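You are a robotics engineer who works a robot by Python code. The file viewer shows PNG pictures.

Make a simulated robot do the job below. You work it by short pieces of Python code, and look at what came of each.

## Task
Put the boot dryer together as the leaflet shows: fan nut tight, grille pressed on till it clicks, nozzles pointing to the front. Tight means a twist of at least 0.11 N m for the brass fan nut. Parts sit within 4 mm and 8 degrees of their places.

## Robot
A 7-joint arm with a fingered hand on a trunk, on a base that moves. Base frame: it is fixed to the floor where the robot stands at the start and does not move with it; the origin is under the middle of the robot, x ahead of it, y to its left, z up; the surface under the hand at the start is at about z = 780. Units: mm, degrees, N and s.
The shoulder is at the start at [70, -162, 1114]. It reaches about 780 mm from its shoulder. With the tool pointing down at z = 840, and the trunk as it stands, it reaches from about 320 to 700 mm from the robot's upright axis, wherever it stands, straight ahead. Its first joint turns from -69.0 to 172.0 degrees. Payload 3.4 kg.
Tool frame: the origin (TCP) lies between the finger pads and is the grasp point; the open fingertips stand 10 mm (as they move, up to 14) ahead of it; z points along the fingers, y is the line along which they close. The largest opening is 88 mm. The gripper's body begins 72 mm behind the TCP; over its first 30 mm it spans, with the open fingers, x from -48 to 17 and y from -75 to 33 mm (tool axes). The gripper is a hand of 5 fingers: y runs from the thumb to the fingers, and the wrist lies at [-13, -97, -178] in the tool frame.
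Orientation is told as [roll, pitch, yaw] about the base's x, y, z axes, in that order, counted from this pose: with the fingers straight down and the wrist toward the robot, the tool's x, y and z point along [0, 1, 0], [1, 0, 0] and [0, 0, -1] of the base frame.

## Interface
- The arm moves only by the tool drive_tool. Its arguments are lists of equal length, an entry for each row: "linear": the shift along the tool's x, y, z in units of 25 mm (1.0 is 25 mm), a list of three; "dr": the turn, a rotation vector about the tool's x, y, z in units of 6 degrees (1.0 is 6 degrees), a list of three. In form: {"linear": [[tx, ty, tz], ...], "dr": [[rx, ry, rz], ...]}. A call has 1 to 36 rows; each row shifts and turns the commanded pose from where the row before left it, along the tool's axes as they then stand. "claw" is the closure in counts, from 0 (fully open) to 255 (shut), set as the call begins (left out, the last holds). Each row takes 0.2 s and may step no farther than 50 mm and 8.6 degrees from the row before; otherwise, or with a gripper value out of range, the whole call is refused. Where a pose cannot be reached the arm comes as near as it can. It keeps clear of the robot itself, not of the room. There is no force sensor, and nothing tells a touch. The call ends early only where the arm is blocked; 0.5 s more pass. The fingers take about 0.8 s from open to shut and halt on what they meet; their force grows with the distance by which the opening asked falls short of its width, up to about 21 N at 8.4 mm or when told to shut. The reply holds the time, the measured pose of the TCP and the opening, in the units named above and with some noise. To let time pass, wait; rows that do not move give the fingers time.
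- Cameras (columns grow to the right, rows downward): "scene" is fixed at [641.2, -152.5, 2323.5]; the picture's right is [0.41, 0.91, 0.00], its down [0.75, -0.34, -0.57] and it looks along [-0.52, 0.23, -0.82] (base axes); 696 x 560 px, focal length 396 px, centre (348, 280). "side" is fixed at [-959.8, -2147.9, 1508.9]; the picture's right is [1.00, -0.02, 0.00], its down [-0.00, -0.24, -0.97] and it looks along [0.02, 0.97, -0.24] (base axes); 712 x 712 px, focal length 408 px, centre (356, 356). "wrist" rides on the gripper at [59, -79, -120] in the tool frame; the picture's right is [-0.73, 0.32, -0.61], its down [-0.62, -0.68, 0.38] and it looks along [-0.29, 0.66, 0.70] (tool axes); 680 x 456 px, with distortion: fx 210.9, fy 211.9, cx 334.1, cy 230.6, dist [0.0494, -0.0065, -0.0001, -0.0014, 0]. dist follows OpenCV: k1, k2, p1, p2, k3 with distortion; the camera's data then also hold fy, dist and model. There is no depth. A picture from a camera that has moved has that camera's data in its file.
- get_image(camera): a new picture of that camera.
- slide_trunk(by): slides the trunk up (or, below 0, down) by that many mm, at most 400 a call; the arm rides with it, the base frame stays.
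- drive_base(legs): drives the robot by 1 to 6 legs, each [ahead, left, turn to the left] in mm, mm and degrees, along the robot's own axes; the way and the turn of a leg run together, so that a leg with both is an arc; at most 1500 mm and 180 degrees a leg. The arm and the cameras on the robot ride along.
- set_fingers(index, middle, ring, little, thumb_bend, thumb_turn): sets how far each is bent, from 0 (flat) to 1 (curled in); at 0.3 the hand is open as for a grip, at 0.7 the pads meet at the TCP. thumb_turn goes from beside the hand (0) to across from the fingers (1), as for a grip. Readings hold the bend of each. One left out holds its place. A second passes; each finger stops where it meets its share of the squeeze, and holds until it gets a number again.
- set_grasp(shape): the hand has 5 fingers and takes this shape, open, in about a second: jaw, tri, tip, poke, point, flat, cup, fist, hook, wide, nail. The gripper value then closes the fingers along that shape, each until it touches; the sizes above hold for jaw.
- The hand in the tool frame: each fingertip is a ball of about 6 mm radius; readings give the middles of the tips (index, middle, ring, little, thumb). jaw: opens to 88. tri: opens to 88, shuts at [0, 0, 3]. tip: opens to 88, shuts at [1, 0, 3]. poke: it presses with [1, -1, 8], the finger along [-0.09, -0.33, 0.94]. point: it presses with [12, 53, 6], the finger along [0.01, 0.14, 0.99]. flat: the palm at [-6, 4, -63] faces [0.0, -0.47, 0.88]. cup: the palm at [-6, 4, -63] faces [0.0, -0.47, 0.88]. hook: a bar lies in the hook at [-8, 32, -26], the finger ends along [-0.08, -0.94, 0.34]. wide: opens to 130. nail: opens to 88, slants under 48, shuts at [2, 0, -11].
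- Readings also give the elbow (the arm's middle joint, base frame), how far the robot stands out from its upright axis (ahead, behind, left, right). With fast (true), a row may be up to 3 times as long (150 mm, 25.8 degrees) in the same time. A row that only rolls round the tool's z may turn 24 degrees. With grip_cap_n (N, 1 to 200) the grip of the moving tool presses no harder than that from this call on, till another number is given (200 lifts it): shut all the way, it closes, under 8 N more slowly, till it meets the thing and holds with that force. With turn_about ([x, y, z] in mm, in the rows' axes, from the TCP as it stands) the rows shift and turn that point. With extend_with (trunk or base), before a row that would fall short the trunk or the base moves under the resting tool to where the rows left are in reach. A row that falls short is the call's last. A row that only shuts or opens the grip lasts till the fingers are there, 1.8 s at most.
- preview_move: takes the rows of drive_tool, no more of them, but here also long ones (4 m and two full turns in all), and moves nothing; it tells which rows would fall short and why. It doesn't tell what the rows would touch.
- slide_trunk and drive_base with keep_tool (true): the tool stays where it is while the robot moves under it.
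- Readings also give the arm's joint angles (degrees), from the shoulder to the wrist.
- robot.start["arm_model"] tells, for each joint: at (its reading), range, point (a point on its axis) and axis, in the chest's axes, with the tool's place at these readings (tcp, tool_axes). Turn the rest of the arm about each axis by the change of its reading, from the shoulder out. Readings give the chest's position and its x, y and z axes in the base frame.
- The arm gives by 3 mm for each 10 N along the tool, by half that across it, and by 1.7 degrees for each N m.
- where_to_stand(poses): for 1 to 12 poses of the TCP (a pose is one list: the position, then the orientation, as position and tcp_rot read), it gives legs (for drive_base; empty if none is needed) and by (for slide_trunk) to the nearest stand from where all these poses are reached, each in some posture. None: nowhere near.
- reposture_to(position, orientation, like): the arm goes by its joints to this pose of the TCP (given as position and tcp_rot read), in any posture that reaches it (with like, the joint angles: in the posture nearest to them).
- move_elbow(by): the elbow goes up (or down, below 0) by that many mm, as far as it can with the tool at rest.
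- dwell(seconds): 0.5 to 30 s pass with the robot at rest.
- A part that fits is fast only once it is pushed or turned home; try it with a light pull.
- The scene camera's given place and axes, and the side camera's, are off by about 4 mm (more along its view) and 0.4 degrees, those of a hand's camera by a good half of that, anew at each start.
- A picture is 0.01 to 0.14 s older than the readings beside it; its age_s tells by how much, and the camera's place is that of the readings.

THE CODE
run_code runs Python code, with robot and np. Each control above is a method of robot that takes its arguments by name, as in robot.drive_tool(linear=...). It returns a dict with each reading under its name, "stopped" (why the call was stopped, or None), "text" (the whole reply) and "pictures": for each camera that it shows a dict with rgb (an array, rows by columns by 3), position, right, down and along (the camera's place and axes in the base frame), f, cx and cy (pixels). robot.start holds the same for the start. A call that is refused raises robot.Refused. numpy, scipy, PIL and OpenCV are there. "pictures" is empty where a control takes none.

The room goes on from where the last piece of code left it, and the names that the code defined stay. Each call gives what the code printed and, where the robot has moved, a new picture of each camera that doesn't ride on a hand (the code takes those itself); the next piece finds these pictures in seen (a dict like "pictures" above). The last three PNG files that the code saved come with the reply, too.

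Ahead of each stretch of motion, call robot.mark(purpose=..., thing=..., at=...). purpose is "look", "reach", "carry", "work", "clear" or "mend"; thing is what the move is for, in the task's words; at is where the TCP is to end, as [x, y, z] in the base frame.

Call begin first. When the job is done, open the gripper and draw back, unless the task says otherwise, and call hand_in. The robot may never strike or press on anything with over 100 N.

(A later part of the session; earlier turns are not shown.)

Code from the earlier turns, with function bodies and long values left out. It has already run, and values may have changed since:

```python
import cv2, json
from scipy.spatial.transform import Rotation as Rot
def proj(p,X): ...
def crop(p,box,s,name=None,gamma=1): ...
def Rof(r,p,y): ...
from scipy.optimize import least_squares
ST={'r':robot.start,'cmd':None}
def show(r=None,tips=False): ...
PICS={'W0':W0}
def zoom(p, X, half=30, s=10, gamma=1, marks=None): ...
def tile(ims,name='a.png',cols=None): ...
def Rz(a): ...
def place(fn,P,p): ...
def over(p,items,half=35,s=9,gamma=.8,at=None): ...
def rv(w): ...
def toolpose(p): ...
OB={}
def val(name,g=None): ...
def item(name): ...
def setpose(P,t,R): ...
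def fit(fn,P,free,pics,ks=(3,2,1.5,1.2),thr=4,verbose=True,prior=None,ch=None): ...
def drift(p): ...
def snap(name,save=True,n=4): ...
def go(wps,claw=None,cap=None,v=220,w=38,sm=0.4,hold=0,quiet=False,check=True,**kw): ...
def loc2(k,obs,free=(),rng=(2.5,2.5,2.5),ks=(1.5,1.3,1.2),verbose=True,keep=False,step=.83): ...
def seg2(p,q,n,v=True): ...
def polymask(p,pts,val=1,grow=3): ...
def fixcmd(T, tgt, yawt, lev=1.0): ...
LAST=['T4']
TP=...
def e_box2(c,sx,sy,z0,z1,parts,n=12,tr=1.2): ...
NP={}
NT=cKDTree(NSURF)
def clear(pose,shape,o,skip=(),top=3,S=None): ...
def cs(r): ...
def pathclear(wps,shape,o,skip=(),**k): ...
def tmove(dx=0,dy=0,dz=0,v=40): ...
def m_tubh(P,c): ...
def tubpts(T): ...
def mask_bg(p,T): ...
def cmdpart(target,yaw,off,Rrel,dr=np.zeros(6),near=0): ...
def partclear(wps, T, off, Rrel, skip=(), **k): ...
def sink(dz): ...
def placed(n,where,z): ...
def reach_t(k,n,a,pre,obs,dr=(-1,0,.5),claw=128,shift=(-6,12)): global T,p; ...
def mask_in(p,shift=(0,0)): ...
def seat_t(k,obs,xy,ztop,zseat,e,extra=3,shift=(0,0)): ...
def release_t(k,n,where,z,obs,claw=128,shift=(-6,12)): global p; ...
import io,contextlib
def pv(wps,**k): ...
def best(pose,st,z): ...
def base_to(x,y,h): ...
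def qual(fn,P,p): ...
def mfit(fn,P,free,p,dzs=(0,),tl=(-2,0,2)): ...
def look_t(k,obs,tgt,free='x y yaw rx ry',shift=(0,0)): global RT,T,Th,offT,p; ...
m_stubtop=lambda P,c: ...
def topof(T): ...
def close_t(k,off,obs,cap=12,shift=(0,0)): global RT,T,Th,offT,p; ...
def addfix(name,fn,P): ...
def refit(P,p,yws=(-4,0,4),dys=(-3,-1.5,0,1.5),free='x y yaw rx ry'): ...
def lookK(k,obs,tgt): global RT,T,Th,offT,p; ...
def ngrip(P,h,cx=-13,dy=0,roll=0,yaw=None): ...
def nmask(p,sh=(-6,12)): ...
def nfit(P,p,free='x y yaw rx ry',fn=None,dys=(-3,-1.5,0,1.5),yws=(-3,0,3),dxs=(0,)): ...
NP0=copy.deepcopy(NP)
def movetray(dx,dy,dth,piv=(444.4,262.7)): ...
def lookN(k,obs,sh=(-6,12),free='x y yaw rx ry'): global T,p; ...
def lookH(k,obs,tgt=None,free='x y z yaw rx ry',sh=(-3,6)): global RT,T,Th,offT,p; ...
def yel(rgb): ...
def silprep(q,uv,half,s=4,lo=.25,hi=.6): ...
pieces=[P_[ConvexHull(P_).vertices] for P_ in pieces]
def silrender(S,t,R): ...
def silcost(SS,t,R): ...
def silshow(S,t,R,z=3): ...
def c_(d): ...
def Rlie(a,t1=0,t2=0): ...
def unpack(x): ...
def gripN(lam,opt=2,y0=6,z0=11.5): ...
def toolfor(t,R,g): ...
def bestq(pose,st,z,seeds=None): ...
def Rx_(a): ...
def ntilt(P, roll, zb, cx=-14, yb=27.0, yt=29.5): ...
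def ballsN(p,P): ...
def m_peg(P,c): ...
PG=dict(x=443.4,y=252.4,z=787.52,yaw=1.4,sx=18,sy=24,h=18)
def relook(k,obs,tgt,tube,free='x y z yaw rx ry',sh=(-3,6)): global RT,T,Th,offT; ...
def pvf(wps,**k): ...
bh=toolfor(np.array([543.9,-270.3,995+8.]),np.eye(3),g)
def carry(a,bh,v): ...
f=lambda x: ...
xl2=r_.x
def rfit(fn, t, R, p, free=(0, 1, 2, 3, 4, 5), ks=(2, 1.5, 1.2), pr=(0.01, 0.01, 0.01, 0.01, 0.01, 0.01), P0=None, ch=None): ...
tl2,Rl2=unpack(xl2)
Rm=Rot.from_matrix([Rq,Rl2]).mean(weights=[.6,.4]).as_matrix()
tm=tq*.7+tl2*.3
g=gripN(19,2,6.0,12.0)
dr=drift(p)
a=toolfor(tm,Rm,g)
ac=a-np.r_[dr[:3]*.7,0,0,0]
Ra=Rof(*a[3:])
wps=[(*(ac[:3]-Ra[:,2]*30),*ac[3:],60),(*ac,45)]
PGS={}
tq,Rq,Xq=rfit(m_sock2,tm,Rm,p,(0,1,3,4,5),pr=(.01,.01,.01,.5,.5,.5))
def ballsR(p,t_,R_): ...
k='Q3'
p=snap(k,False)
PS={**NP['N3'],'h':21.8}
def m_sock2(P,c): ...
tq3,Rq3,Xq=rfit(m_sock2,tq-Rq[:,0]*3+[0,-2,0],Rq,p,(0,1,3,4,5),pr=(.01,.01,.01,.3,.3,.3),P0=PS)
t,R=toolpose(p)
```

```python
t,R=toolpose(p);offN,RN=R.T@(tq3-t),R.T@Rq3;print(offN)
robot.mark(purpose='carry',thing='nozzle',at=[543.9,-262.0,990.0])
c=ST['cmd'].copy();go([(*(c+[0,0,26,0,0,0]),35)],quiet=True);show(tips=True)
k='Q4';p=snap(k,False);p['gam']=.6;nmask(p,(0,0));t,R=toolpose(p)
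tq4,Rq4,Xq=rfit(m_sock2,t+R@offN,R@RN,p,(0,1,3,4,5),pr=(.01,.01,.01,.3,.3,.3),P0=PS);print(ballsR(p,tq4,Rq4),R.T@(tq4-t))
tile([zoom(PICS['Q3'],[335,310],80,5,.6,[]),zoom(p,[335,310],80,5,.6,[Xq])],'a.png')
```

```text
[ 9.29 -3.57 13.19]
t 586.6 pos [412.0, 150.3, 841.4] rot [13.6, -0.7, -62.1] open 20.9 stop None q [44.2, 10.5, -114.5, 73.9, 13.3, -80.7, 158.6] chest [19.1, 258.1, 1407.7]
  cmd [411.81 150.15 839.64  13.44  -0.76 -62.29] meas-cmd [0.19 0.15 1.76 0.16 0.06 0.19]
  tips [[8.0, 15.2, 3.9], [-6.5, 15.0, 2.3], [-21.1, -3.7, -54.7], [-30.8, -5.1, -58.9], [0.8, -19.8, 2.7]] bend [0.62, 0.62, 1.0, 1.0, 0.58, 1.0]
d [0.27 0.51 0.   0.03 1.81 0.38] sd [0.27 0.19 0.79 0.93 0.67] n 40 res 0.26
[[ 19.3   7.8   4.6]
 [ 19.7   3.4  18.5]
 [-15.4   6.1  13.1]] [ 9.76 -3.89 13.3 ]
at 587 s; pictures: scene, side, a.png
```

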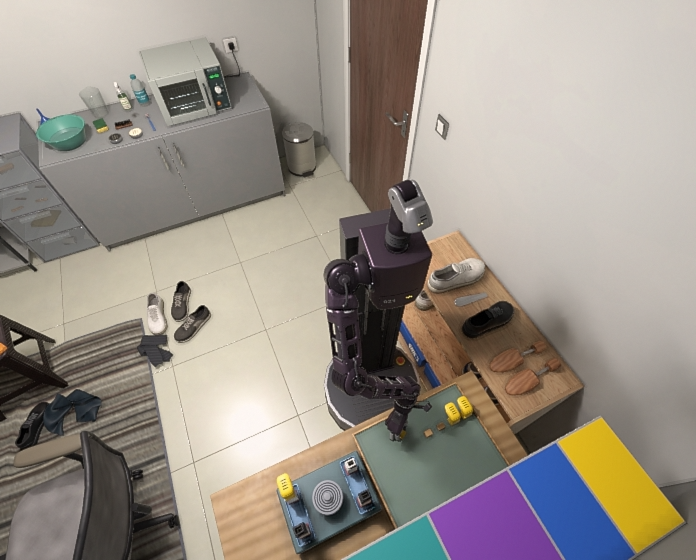

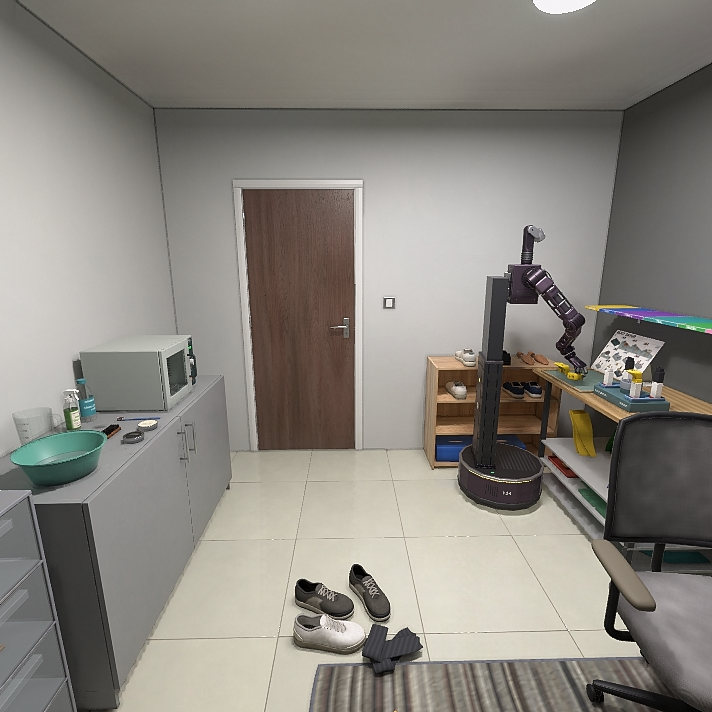

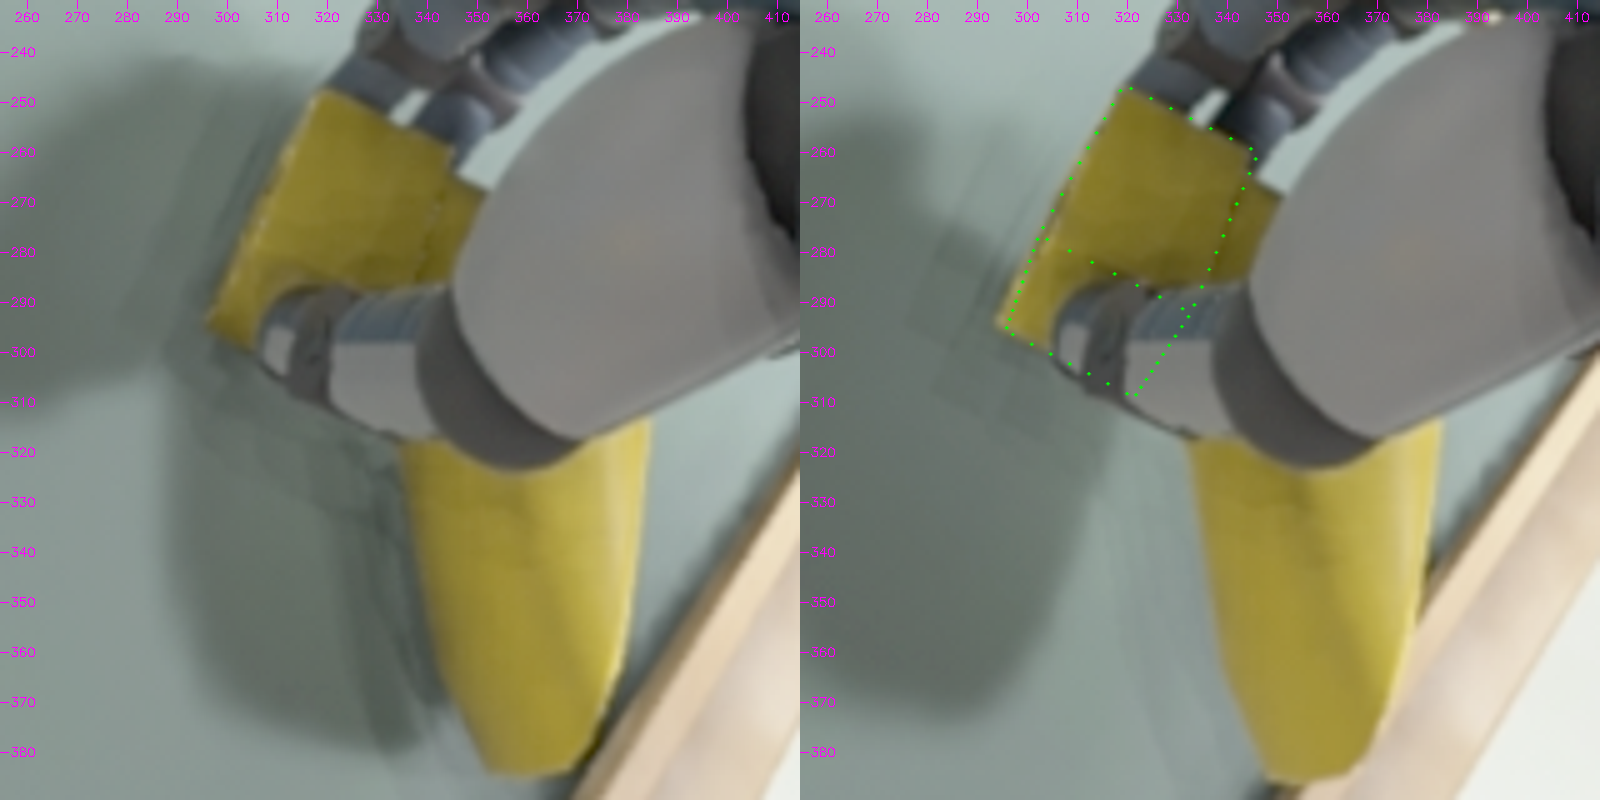

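```python
offN,RN=R.T@(tq4-t),R.T@(Rot.from_matrix([Rq4,R@RN]).mean().as_matrix())
topRR=topof(TP['K1'])
bh=cmdpart([*topRR[:2],topRR[2]+10],1.0,offN,RN,np.zeros(6),near=0);print(bh,topRR)
c=ST['cmd'].copy()
VV={2:[(*(c+[0,0,18,0,0,2]),70),(410,120,950,5,0,-30,150),(420,20,1050,-15,0,-5,170),(480,-140,1075,-55,0,0,170),(*(bh+[-10,20,35,0,0,0]),150),(*bh,50)],
    3:[(*(c+[0,0,18,0,0,2]),70),(410,130,930,0,0,-35,150),(410,40,1040,-10,0,0,170),(470,-170,1075,-40,0,0,170),(*(bh+[-5,10,35,0,0,0]),150),(*bh,50)],
    4:[(*(c+[0,0,18,0,0,4]),70),(410,120,940,0,0,-30,150),(425,0,1035,-15,0,-5,170),(485,-165,1060,-48,0,0,170),(*(bh+[-8,15,28,2,0,0]),150),(*bh,50)]}
for k_,w_ in VV.items():
    print(k_,pvf(w_+[(*(bh-[0,0,28,0,0,0]),50)]));pathclear(w_,'tri',23,skip=('N1',));partclear(w_,{**NP['N3'],'hull':NT.data[::9]},offN,RN,skip=('N1',))
```

```text
[ 548.36 -261.86 1019.    -66.88    2.61    0.51] [ 543.9 -270.3  995. ]
2 28 rows every row is in reach
  K1 14.4 hand@[ 6. 18.  3.] pose [ 548. -262. 1019.  -67.    3.    1.]
  wood 75.4 hand@[  0. -25.  -6.] pose [412. 150. 841.  13.  -1. -62.]
  K2 81.3 hand@[ 6. 18.  3.] pose [ 460.  -86. 1067.  -41.    0.   -2.]
  W1 107.9 hand@[-9. 18.  3.] pose [ 417.   51. 1019.   -9.    0.  -13.]
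  part: K1 11.0 @[ 548. -262. 1019.] | wood 30.9 @[412. 150. 841.] | W3 64.4 @[ 548. -262. 1019.] | N2 86.5 @[ 548. -262. 1019.]
3 29 rows every row is in reach
  K1 14.4 hand@[ 6. 18.  3.] pose [ 548. -262. 1019.  -67.    3.    1.]
  wood 75.5 hand@[  0. -25.  -6.] pose [412. 150. 841.  13.  -1. -62.]
  K2 87.5 hand@[ 6. 18.  3.] pose [ 447.  -90. 1062.  -29.    0.    0.]
  W1 104.6 hand@[-9. 18.  3.] pose [ 423.   -5. 1047.  -16.    0.    0.]
  part: K1 11.0 @[ 548. -262. 1019.] | wood 31.0 @[412. 150. 841.] | W3 64.4 @[ 548. -262. 1019.] | W1 84.4 @[ 429.  -26. 1051.]
4 27 rows every row is in reach
  K1 14.4 hand@[ 6. 18.  3.] pose [ 548. -262. 1019.  -67.    3.    1.]
  K2 71.2 hand@[ 6. 18.  3.] pose [ 459.  -93. 1049.  -34.    0.   -2.]
  wood 75.4 hand@[  0. -25.  -6.] pose [412. 150. 841.  13.  -1. -62.]
  W1 87.1 hand@[-9. 18.  3.] pose [ 423.   18. 1019.  -13.    0.   -9.]
  part: K1 11.0 @[ 548. -262. 1019.] | wood 30.9 @[412. 150. 841.] | W3 64.4 @[ 548. -262. 1019.] | W1 71.4 @[ 434.  -23. 1037.]
at 587 s; pictures: scene, side
```

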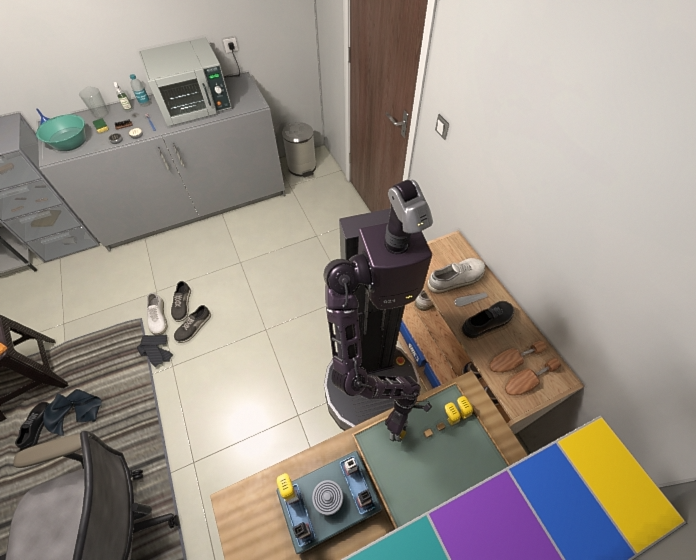

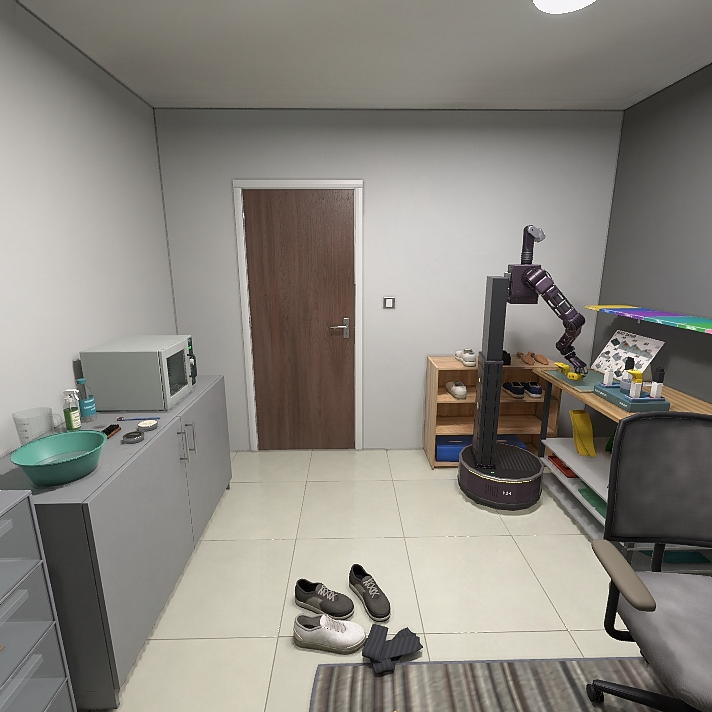

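```python
go(VV[4],quiet=True);show(tips=True);print(ST['r']['elbow'])
k='Q5';p=snap(k);p['gam']=.7;nmask(p,(0,0));t,R=toolpose(p)
tile([zoom(p,[310,280],70,7,.7,[place(m_tubh,TP['K1'],p)[0],t+R@offN+pieces[0]@(R@RN).T])],'a.png')
```

```text
t 592.3 pos [549.4, -262.9, 1019.1] rot [-67.1, 2.6, 0.6] open 20.0 stop None q [68.6, 35.5, -123.1, 56.6, 4.7, -57.0, 56.6] chest [20.4, 256.7, 1405.8]
  cmd [ 548.36 -261.86 1019.    -66.88    2.61    0.51] meas-cmd [ 1.04 -1.04  0.1  -0.22 -0.01  0.09]
  tips [[8.0, 15.2, 3.9], [-6.5, 15.0, 2.3], [-21.1, -3.7, -54.7], [-30.8, -5.1, -58.9], [0.8, -19.8, 2.7]] bend [0.62, 0.62, 1.0, 1.0, 0.58, 1.0]
[271.7, -112.8, 1294.6]
at 592 s; pictures: scene, side, w.png, a.png
```

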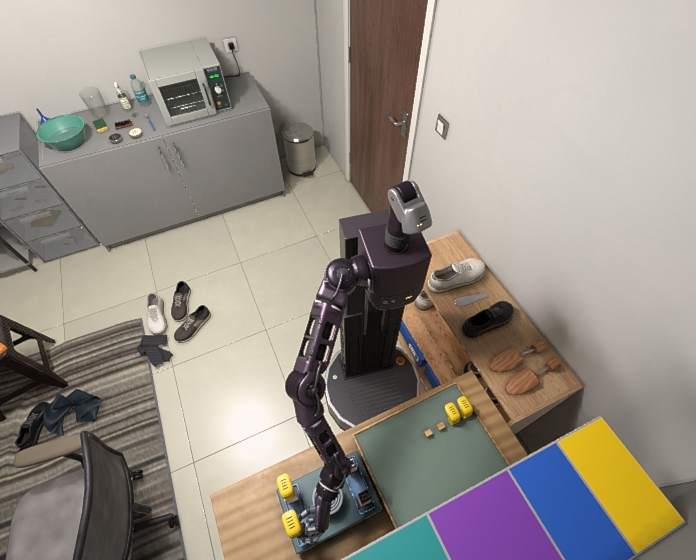

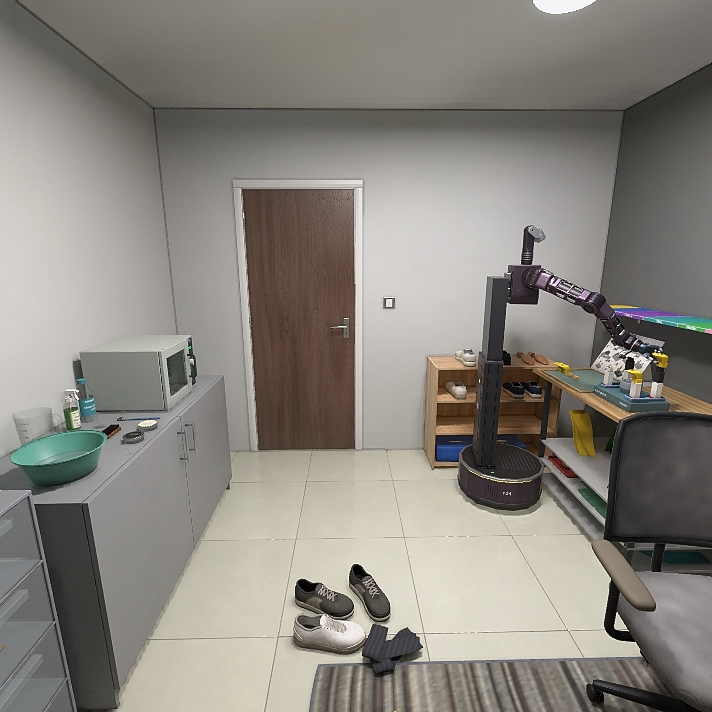

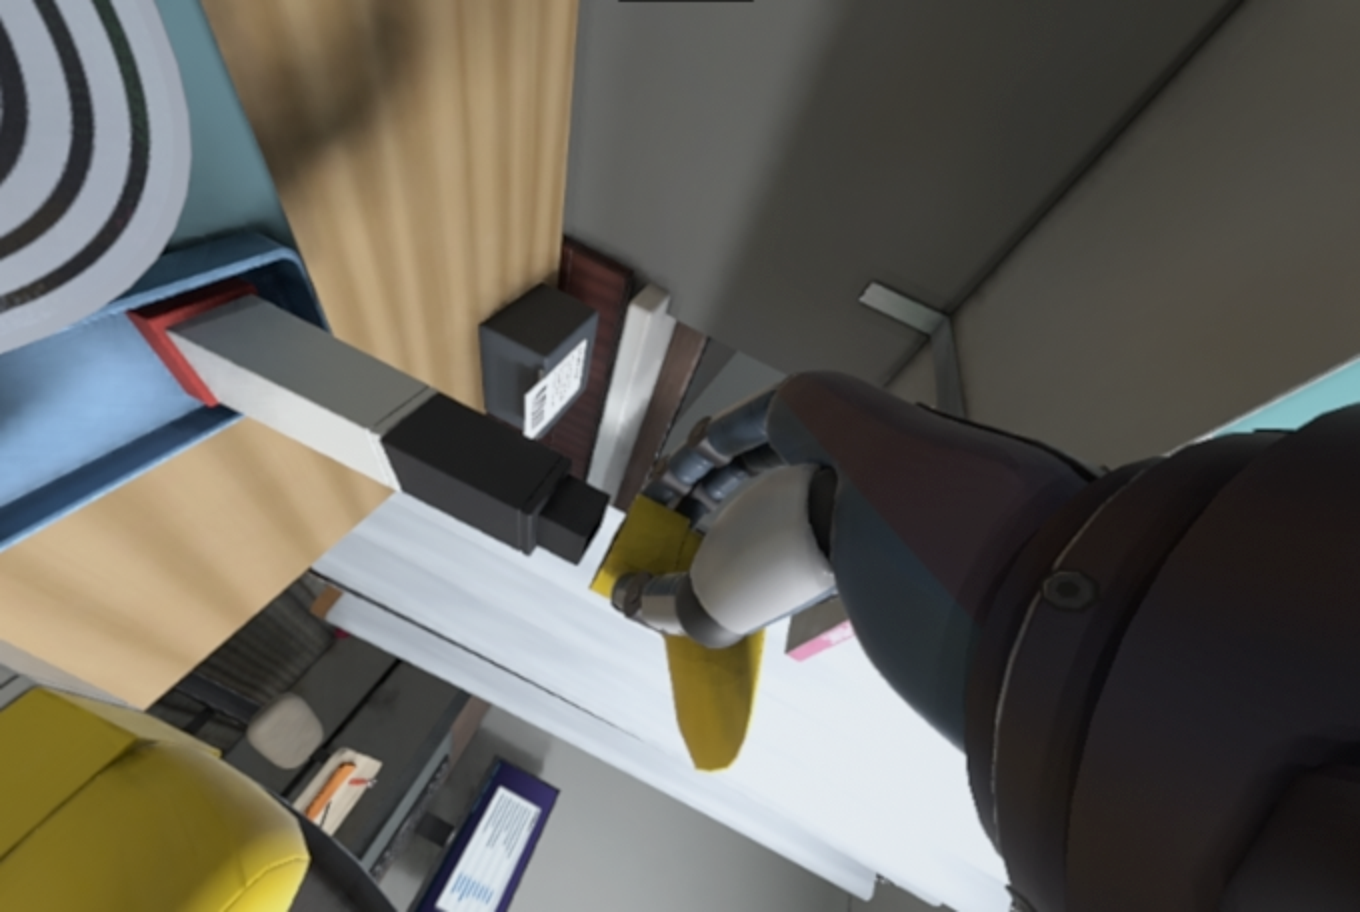

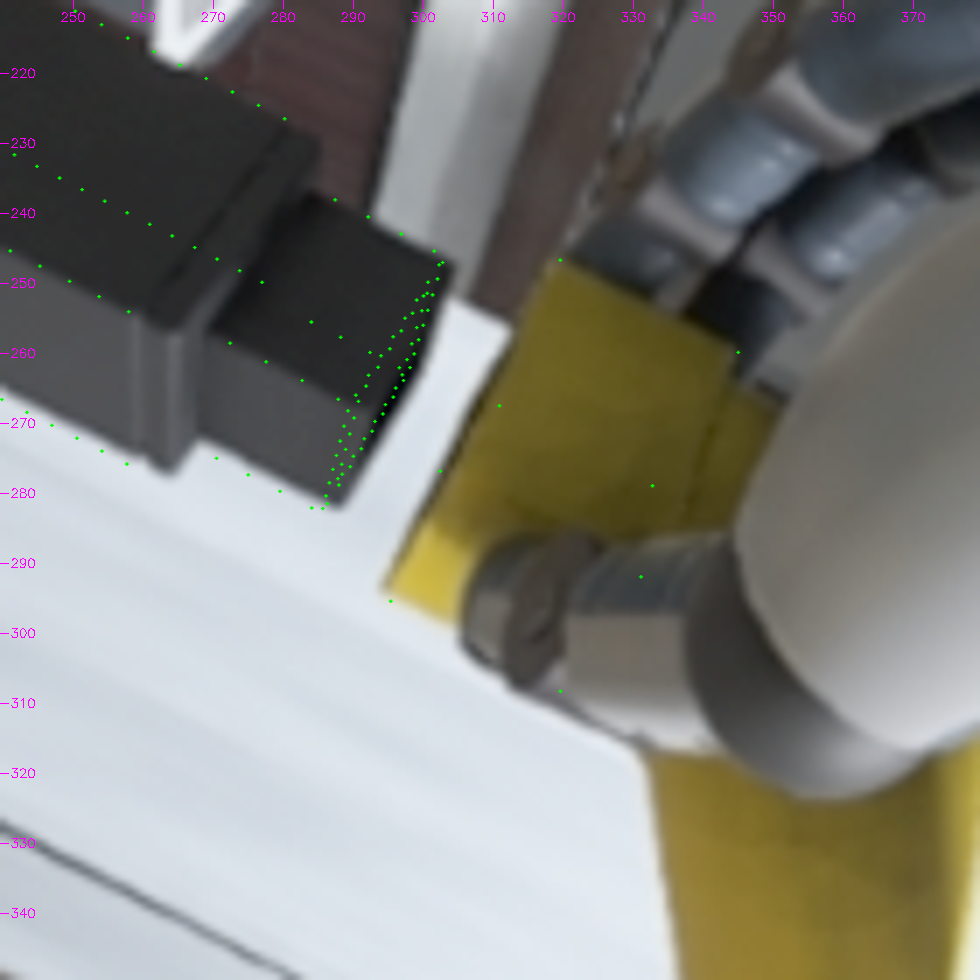

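```python
loc2('Q5',['k1s','w3s','grR'],rng=(4,4,3),step=1)
Kq=fit(m_tubh,TP['K1'],'x y yaw',[p],ks=(1.5,1.2))
t,R=toolpose(p)
def m_sock3(P,c):
    o=e_box2(c,P['sx'],P['sy'],0,P['h'],'sF',n=10)
    a,b=P['sx']/2,P['sy']/2;K=np.array([(a,b),(-a,b),(-a,-b),(a,-b)]);fv=[c[1]>b,c[0]<-a,c[1]<-b,c[0]>a]
    for i in range(4):
        p_,q_=K[i],K[(i+1)%4];u=(q_-p_)/np.linalg.norm(q_-p_);o.append(seg2((*(p_+u*1.2),0),(*(q_-u*1.2),0),10,fv[i]!=(c[2]<0)))
    return o
tq5,Rq5,Xq=rfit(m_sock3,t+R@offN,R@RN,p,(0,1,2,3,4,5),pr=(.3,.3,.1,.2,.2,.2),P0=PS,ks=(2.5,2,1.5,1.2))
print('ERR',tq5-topRR,Rot.from_matrix(Rq5).as_rotvec(degrees=True),'cam in nozzle',Rq5.T@(p['position']-tq5),'off',R.T@(tq5-t),offN)
print('prior ERR',t+R@offN-topRR,Rot.from_matrix(R@RN).as_rotvec(degrees=True))
tile([zoom(p,[300,265],55,9,.6,[place(m_tubh,TP['K1'],p)[0],Xq])],'a.png');tile([over(p,[(m_tubh,TP['K1']),(m_tubh,TP['W3'])],130,4,.6,at=[185,200])],'b.png')
```

```text
Q5 c-HE [ 1.1  -0.32  1.32  0.05 -0.01  0.06] sd [0.08 0.12 0.13]
res k1s/Q5:114:0.82 w3s/Q5:96:0.58 grR/Q5:22:0.90
grid [0. 1. 2.] tool [ 548.4  -263.26 1018.33] [-67.06   2.48   0.62] drift [ 0.04 -1.4  -0.67 -0.18 -0.13  0.11]
x=543.61(0.09) y=-270.04(0.19) yaw=3.53(0.20) | n 139 res 0.28
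d [ 0.29  0.03 -1.42  2.49  1.91  1.29] sd [0.36 0.55 0.08 0.31 0.34 0.71] n 43 res 0.17
ERR [ 0.38 -1.42  7.92] [2.33 1.75 2.41] cam in nozzle [-71.67 144.49   1.58] off [11.07 -3.54 13.82] [ 9.76 -3.89 13.3 ]
prior ERR [ 0.09 -1.45  9.34] [-0.18 -0.14  1.12]
at 592 s; pictures: a.png, b.png
```

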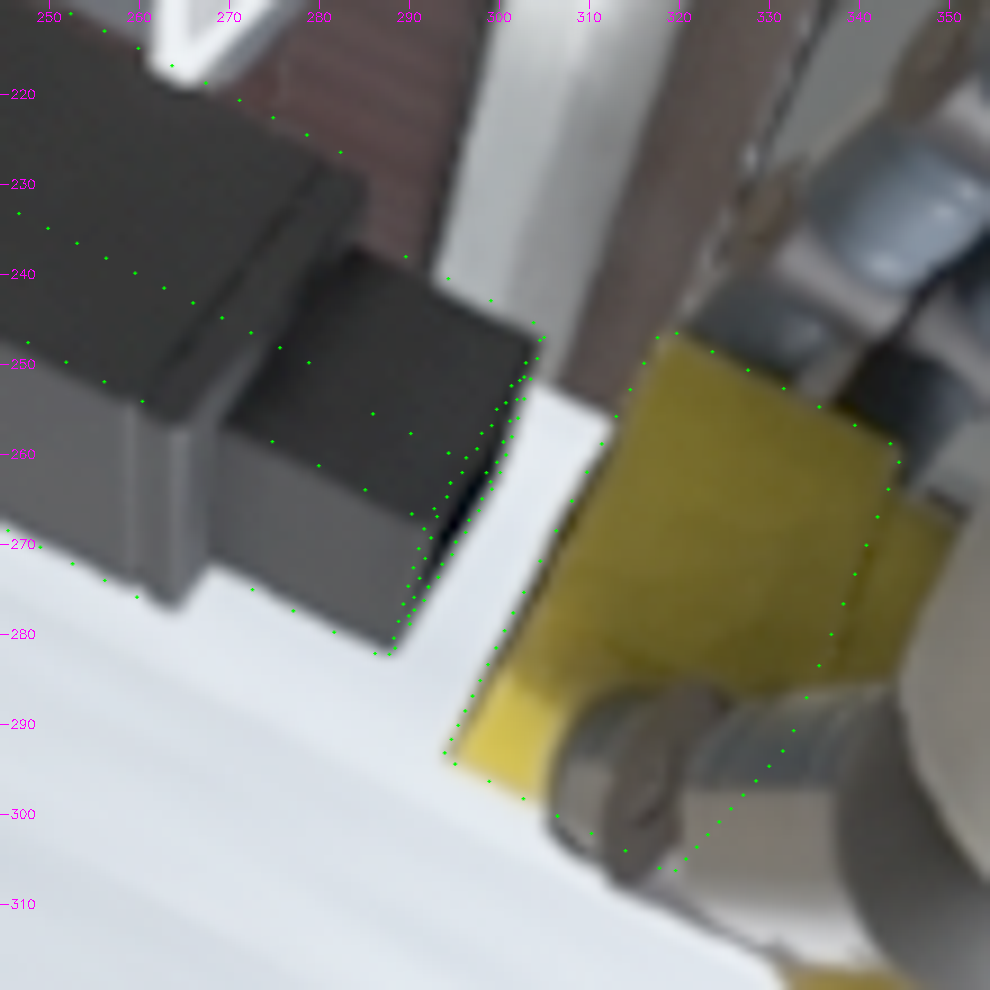

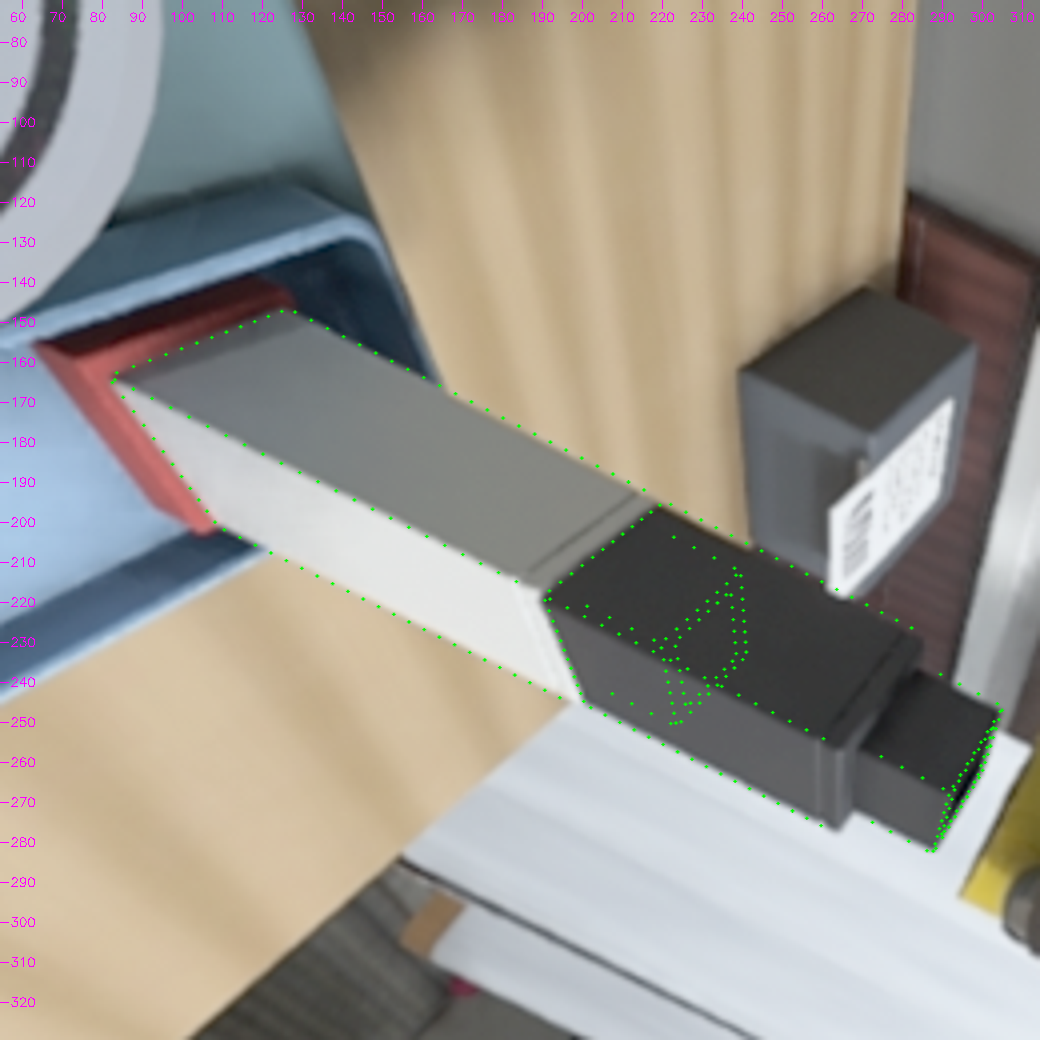

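```python
print(OB['grR']['fn'].__name__,val('grR'))
tile([zoom(p,[75,90],90,5,.8,[place(*item('grR'),p)[0]]),zoom(p,[85,380],85,5,.8,[place(m_sock2,{**NP['N2'],'h':21.8},p)[0],place(m_tubh,TP['W2'],p)[0]])],'a.png')
```

```text
m_rings {'x': 492.15, 'y': -165.0, 'z': 862.7, 'r0': np.float64(18.56154240303208), 'dr': np.float64(7.196361219290491), 'w': np.float64(2.5234605483133343), 'zr': np.float64(33.54974322661048)}
at 592 s; pictures: a.png
```

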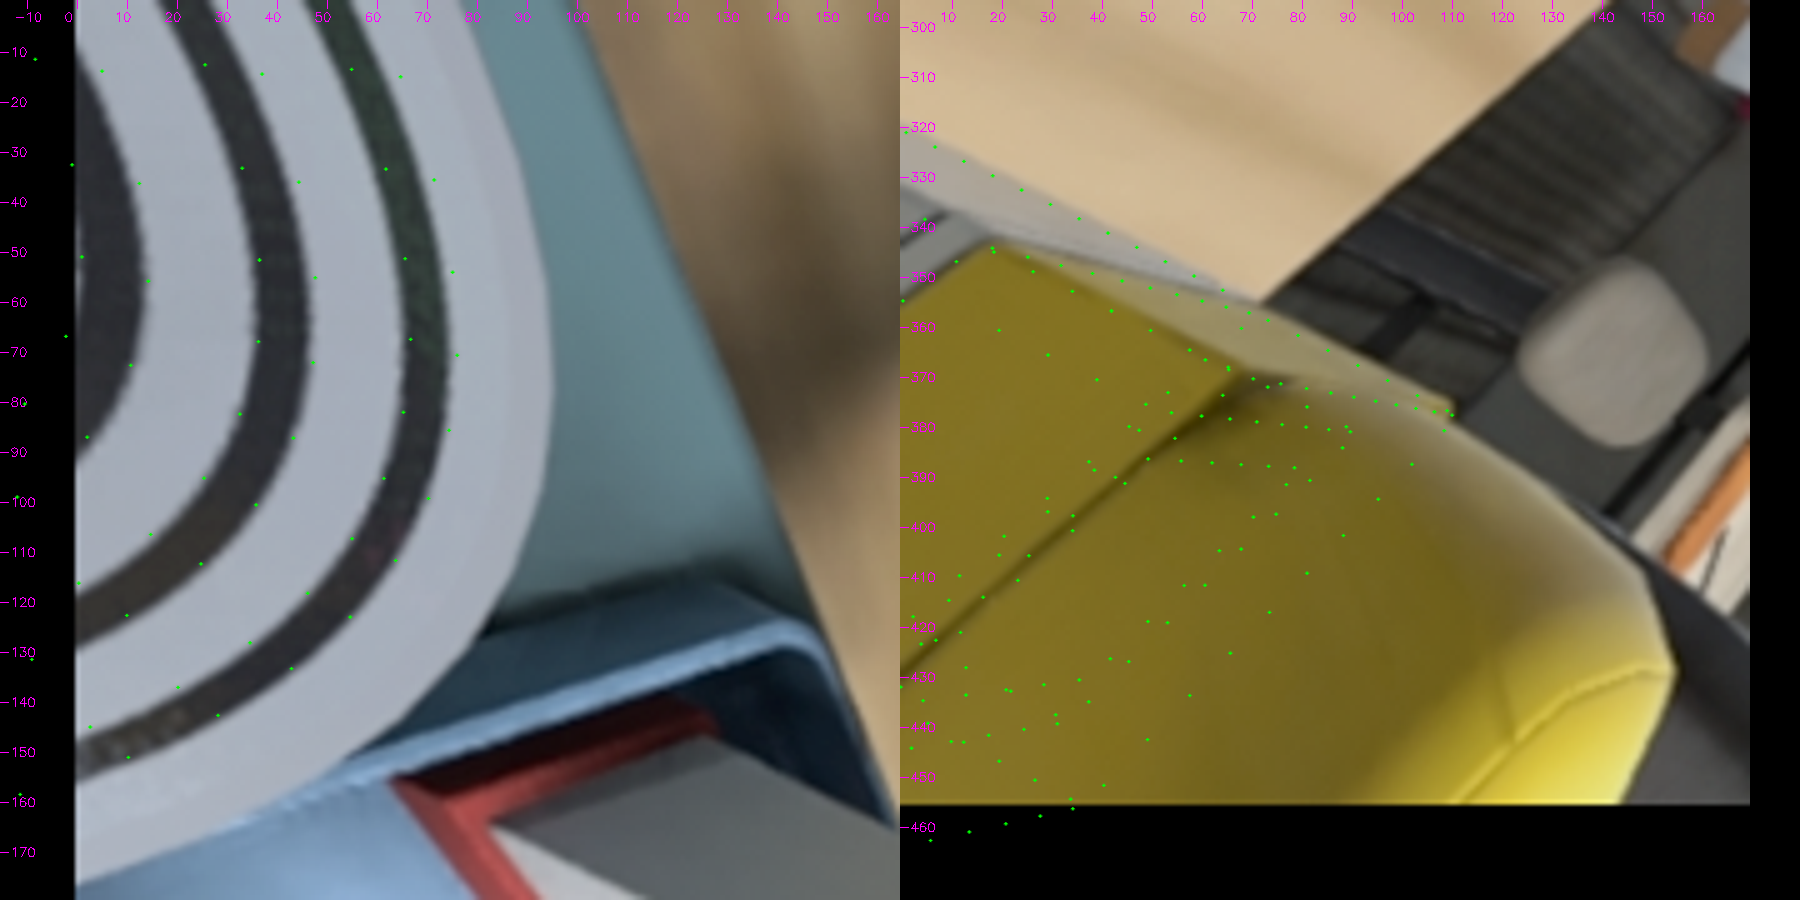

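```python
pieces[0]=np.array([[i*13.4,j*16.4,k_] for i in(-1,1) for j in(-1,1) for k_ in(0,21.8)])
def heldsil(q,t0,R0,free=(0,1,2,3,4,5),pr=(1,1,1,.3,.3,.3),lo=.2,hi=.55):
    S=silprep(q,[338,318],78,3,lo,hi);m_=cv2.dilate(q['m'],np.ones((3,3),np.uint8))[S['v0']:S['v0']+156,S['u0']:S['u0']+156]
    w=(m_==0).astype(float);vv,uu=np.mgrid[:156,:156];uu=uu+S['u0'];vv=vv+S['v0']
    w[(vv>308)&(vv<372)&(uu<352)]=0   # underside of the toe: hull too fat there
    w[(vv<308)&(uu>344)]=0
    S['w']=cv2.resize(w,None,fx=3,fy=3);free=list(free)
    def un(y):
        x=np.zeros(6);x[free]=y;return t0+x[:3],rv(x[3:])@R0,x
    def res(y):
        t_,R_,x=un(y);return np.r_[((silrender(S,t_,R_)-S['y'])*S['w'])[::2,::2].ravel()/1.5,x*pr]
    s=least_squares(res,np.zeros(len(free)),diff_step=None,jac=lambda y:np.stack([(res(y+d*.3)-res(y-d*.3))/.6 for d in np.eye(len(y))],1),max_nfev=12)
    t_,R_,x=un(s.x);print('sil d',x.round(2),'cost %.1f'%s.cost);return t_,R_,S
ims=[]
for kk,(t0,R0) in (('Q2',(tq,Rq)),('Q3',(tq3,Rq3)),('Q4',(tq4,Rq4)),('Q5',(tq5,Rq5))):
    q=PICS[kk];t_,R_,S=heldsil(q,t0,R0);tt,RR_=toolpose(q)
    print(kk,'off',(RR_.T@(t_-tt)).round(2),'rel rot',Rot.from_matrix(RN.T@RR_.T@R_).as_rotvec(degrees=True).round(2),'zn',R_[:,2].round(3),'xn',R_[:,0].round(3));ims.append(silshow(S,t_,R_,1))
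print(t_-topRR,Rot.from_matrix(R_).as_rotvec(degrees=True),'lying',Rl2[:,2].round(3),Rl2[:,0].round(3))
tile(ims,'a.png')
```

```text
sil d [-0.26 -0.3  -1.11 -2.17 -1.83  2.61] cost 29.4
Q2 off [ 9.05 -0.78 15.49] rel rot [4.28 3.41 2.23] zn [-0.87 -0.48  0.1 ] xn [ 0.48 -0.87  0.06]
sil d [-0.04  0.93 -0.12 -0.44 -3.38  7.34] cost 38.8
Q3 off [ 9.66 -4.41 13.39] rel rot [3.9  6.58 3.34] zn [-0.84 -0.53  0.11] xn [ 0.53 -0.84  0.07]
sil d [ 0.64 -0.19 -1.31  1.12 -2.1   3.3 ] cost 30.2
Q4 off [ 9.91 -3.44 14.69] rel rot [1.65 3.48 0.09] zn [-0.87 -0.47  0.14] xn [ 0.48 -0.88  0.02]
sil d [ 1.11 -1.94  0.61 -0.38  1.66  3.09] cost 13.6
Q5 off [ 9.7  -2.48 15.36] rel rot [2.16 3.59 4.34] zn [ 0.06 -0.03  1.  ] xn [ 0.99  0.1  -0.06]
[ 1.49 -3.36  8.54] [1.94 3.48 5.46] lying [-0.87 -0.48  0.11] [ 0.48 -0.88  0.02]
at 592 s; pictures: a.png
```

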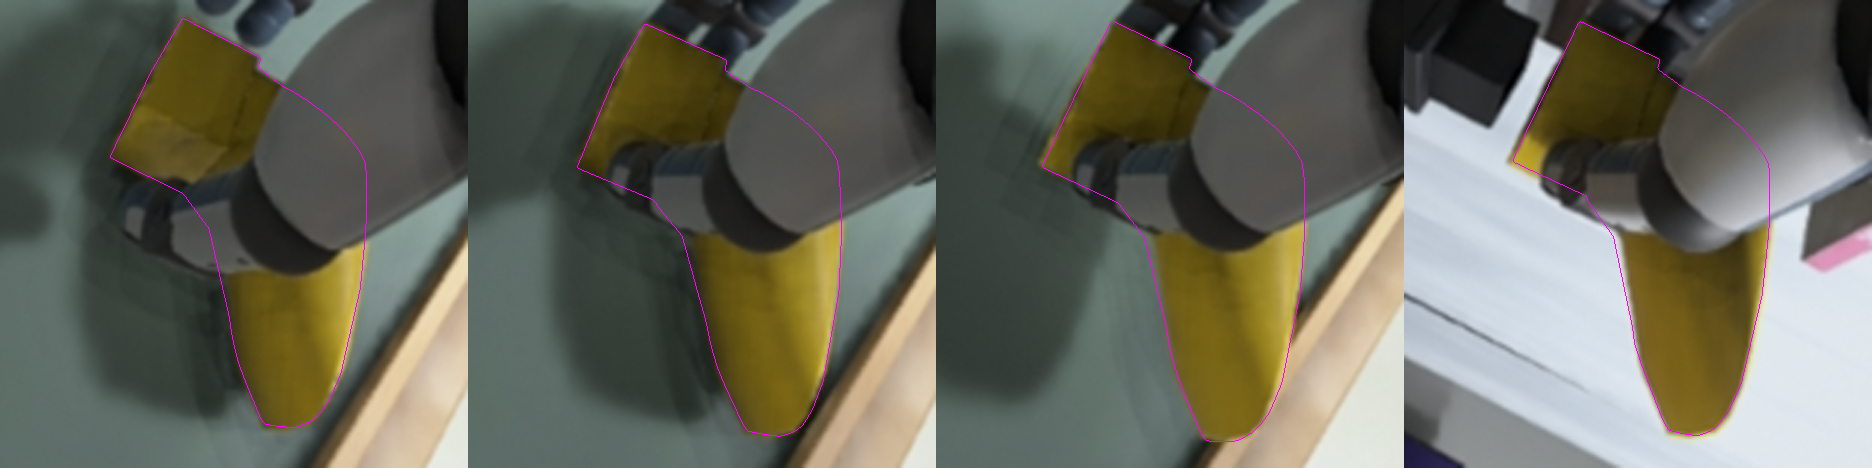

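```python
t,R=toolpose(p)
los=(tq5-p['position']);los[2]=0;los/=np.linalg.norm(los);print(los)
for s_ in (-2,0,1,2,3,4):
    with contextlib.redirect_stdout(io.StringIO()) as so: t_,R_,X_=rfit(m_sock3,tq5+los*s_,Rq5,p,(0,1,2,3,4,5),pr=(1,1,.05,.1,.1,.1),P0=PS,ks=(1.5,1.2))
    print(s_,so.getvalue().strip(),(t_-[543.6,-270,995]).round(2),Rot.from_matrix(R_).as_rotvec(degrees=True).round(1),ballsR(p,t_,R_)[:,0])
```

```text
[ 0.48 -0.88  0.  ]
-2 d [-0.02 -0.21  0.01  0.24  0.36  1.61] sd [0.13 0.21 0.06 0.21 0.25 0.39] n 42 res 0.12 [-0.31 -0.17  7.93] [2.6 2.1 4. ] [ 20.1  19.8 -14.9]
0 d [-0.02  0.02 -0.02  0.09  0.11  0.16] sd [0.12 0.17 0.06 0.22 0.24 0.4 ] n 43 res 0.12 [ 0.66 -1.69  7.9 ] [2.4 1.9 2.6] [ 19.1  18.9 -15.8]
1 d [-0.01  0.12 -0.03  0.04 -0.06 -0.58] sd [0.1  0.15 0.05 0.18 0.2  0.34] n 43 res 0.10 [ 1.15 -2.47  7.89] [2.4 1.7 1.8] [ 18.6  18.5 -16.4]
2 d [-0.02  0.24 -0.05 -0.01 -0.19 -1.3 ] sd [0.16 0.24 0.07 0.25 0.28 0.5 ] n 43 res 0.14 [ 1.62 -3.23  7.88] [2.3 1.5 1.1] [ 18.   18.  -16.9]
3 d [-0.02  0.36 -0.05 -0.07 -0.35 -2.06] sd [0.18 0.3  0.08 0.27 0.33 0.56] n 43 res 0.14 [ 2.1  -3.98  7.87] [2.3 1.4 0.4] [ 17.4  17.5 -17.4]
4 d [-0.01  0.44 -0.08 -0.15 -0.46 -2.86] sd [0.23 0.38 0.1  0.33 0.41 0.71] n 42 res 0.17 [ 2.6  -4.79  7.84] [ 2.2  1.2 -0.4] [ 16.8  17.  -18. ]
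at 592 s; pictures: none, as the robot has not moved
```

```python
TP['K1'].update(x=543.65,y=-270.05,yaw=2.6);addfix('k1s',m_tubh,TP['K1']);topRR=topof(TP['K1'])
tN,RNw,_=rfit(m_sock3,tq5+los*1.3,Rq5,p,(0,1,2,3,4,5),pr=(1,1,.05,.1,.1,.1),P0=PS,ks=(1.5,1.2))
offN,RN=R.T@(tN-t),R.T@RNw
Tn=setpose(NP['N3'],tN,RNw);LAST[0]='Q5';n=fixcmd(Tn,[543.75,-270.0,topRR[2]+4],2.2,.9);print(n-ST['cmd'])
go([(*n,15)],quiet=True);show(tips=True)
def lookS(k):
    global p,tN,RNw,offN,RN
    p=snap(k,False);p['gam']=.7;nmask(p,(0,0));t,R=toolpose(p)
    polymask(p,proj(p,t+R@offN+pieces[0]@(R@RN).T),1,0);loc2(k,['k1s','w3s','grR'],rng=(2.5,2.5,2.5));Kq=fit(m_tubh,TP['K1'],'x y',[p],ks=(1.5,1.2))
    nmask(p,(0,0));t,R=toolpose(p)
    tN,RNw,X_=rfit(m_sock3,t+R@offN,R@RN,p,(0,1,2,3,4,5),pr=(1,1,.05,.15,.15,.15),P0=PS,ks=(1.5,1.2))
    offN,RN=R.T@(tN-t),R.T@RNw;LAST[0]=k;e=tN-topRR
    print('ERR',e.round(2),'perp %.2f los %.2f'%(e@[.88,.48,0],e@los),'vs seen',(tN-topof(Kq)).round(2),Rot.from_matrix(RNw).as_rotvec(degrees=True).round(1),ballsR(p,tN,RNw)[:,0])
    tile([zoom(p,[305,265],50,9,.6,[place(m_tubh,TP['K1'],p)[0],X_]),zoom(p,[305,265],50,9,.6,[])],'a.png');return e
e=lookS('Q6')
```

```text
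d [-0.01  0.16 -0.03  0.03 -0.11 -0.8 ] sd [0.11 0.17 0.05 0.2  0.22 0.38] n 43 res 0.11
[-1.65  3.3  -4.16 -2.13 -1.47  0.52]
t 593.4 pos [553.5, -263.7, 1020.1] rot [-67.4, 2.9, 3.0] open 20.0 stop None q [68.7, 35.9, -123.6, 56.4, 2.7, -55.0, 56.7] chest [20.3, 256.6, 1405.8]
  cmd [ 546.71 -258.56 1014.84  -69.01    1.14    1.03] meas-cmd [ 6.79 -5.14  5.26  1.61  1.76  1.97]
  tips [[8.0, 15.2, 3.9], [-6.5, 15.0, 2.3], [-21.1, -3.7, -54.7], [-30.8, -5.1, -58.9], [0.8, -19.8, 2.7]] bend [0.62, 0.62, 1.0, 1.0, 0.58, 1.0]

Q6 c-HE [-0.02  0.49 -1.5   0.01  0.01  0.01] sd [0.11 0.31 0.3 ]
res k1s/Q6:31:0.63 w3s/Q6:33:0.88
grid [ 2.48 -0.01  1.65] tool [ 552.14 -262.94 1019.29] [-22.16  48.87 -43.09] drift [  5.43  -4.37   4.45  46.85  47.73 -44.13]
x=544.25(0.41) y=-269.74(0.24) | n 34 res 0.41
d [-0.2  -0.21 -0.29 -0.5   0.29 -0.24] sd [0.24 0.16 0.24 0.42 0.34 0.34] n 43 res 0.14
ERR [23.35 -3.7  24.98] perp 18.77 los 14.48 vs seen [22.75 -4.01 24.98] [-57.7 -22.7  64.7] [ 18.6  18.4 -16.4]
at 593 s; pictures: scene, side, a.png
```

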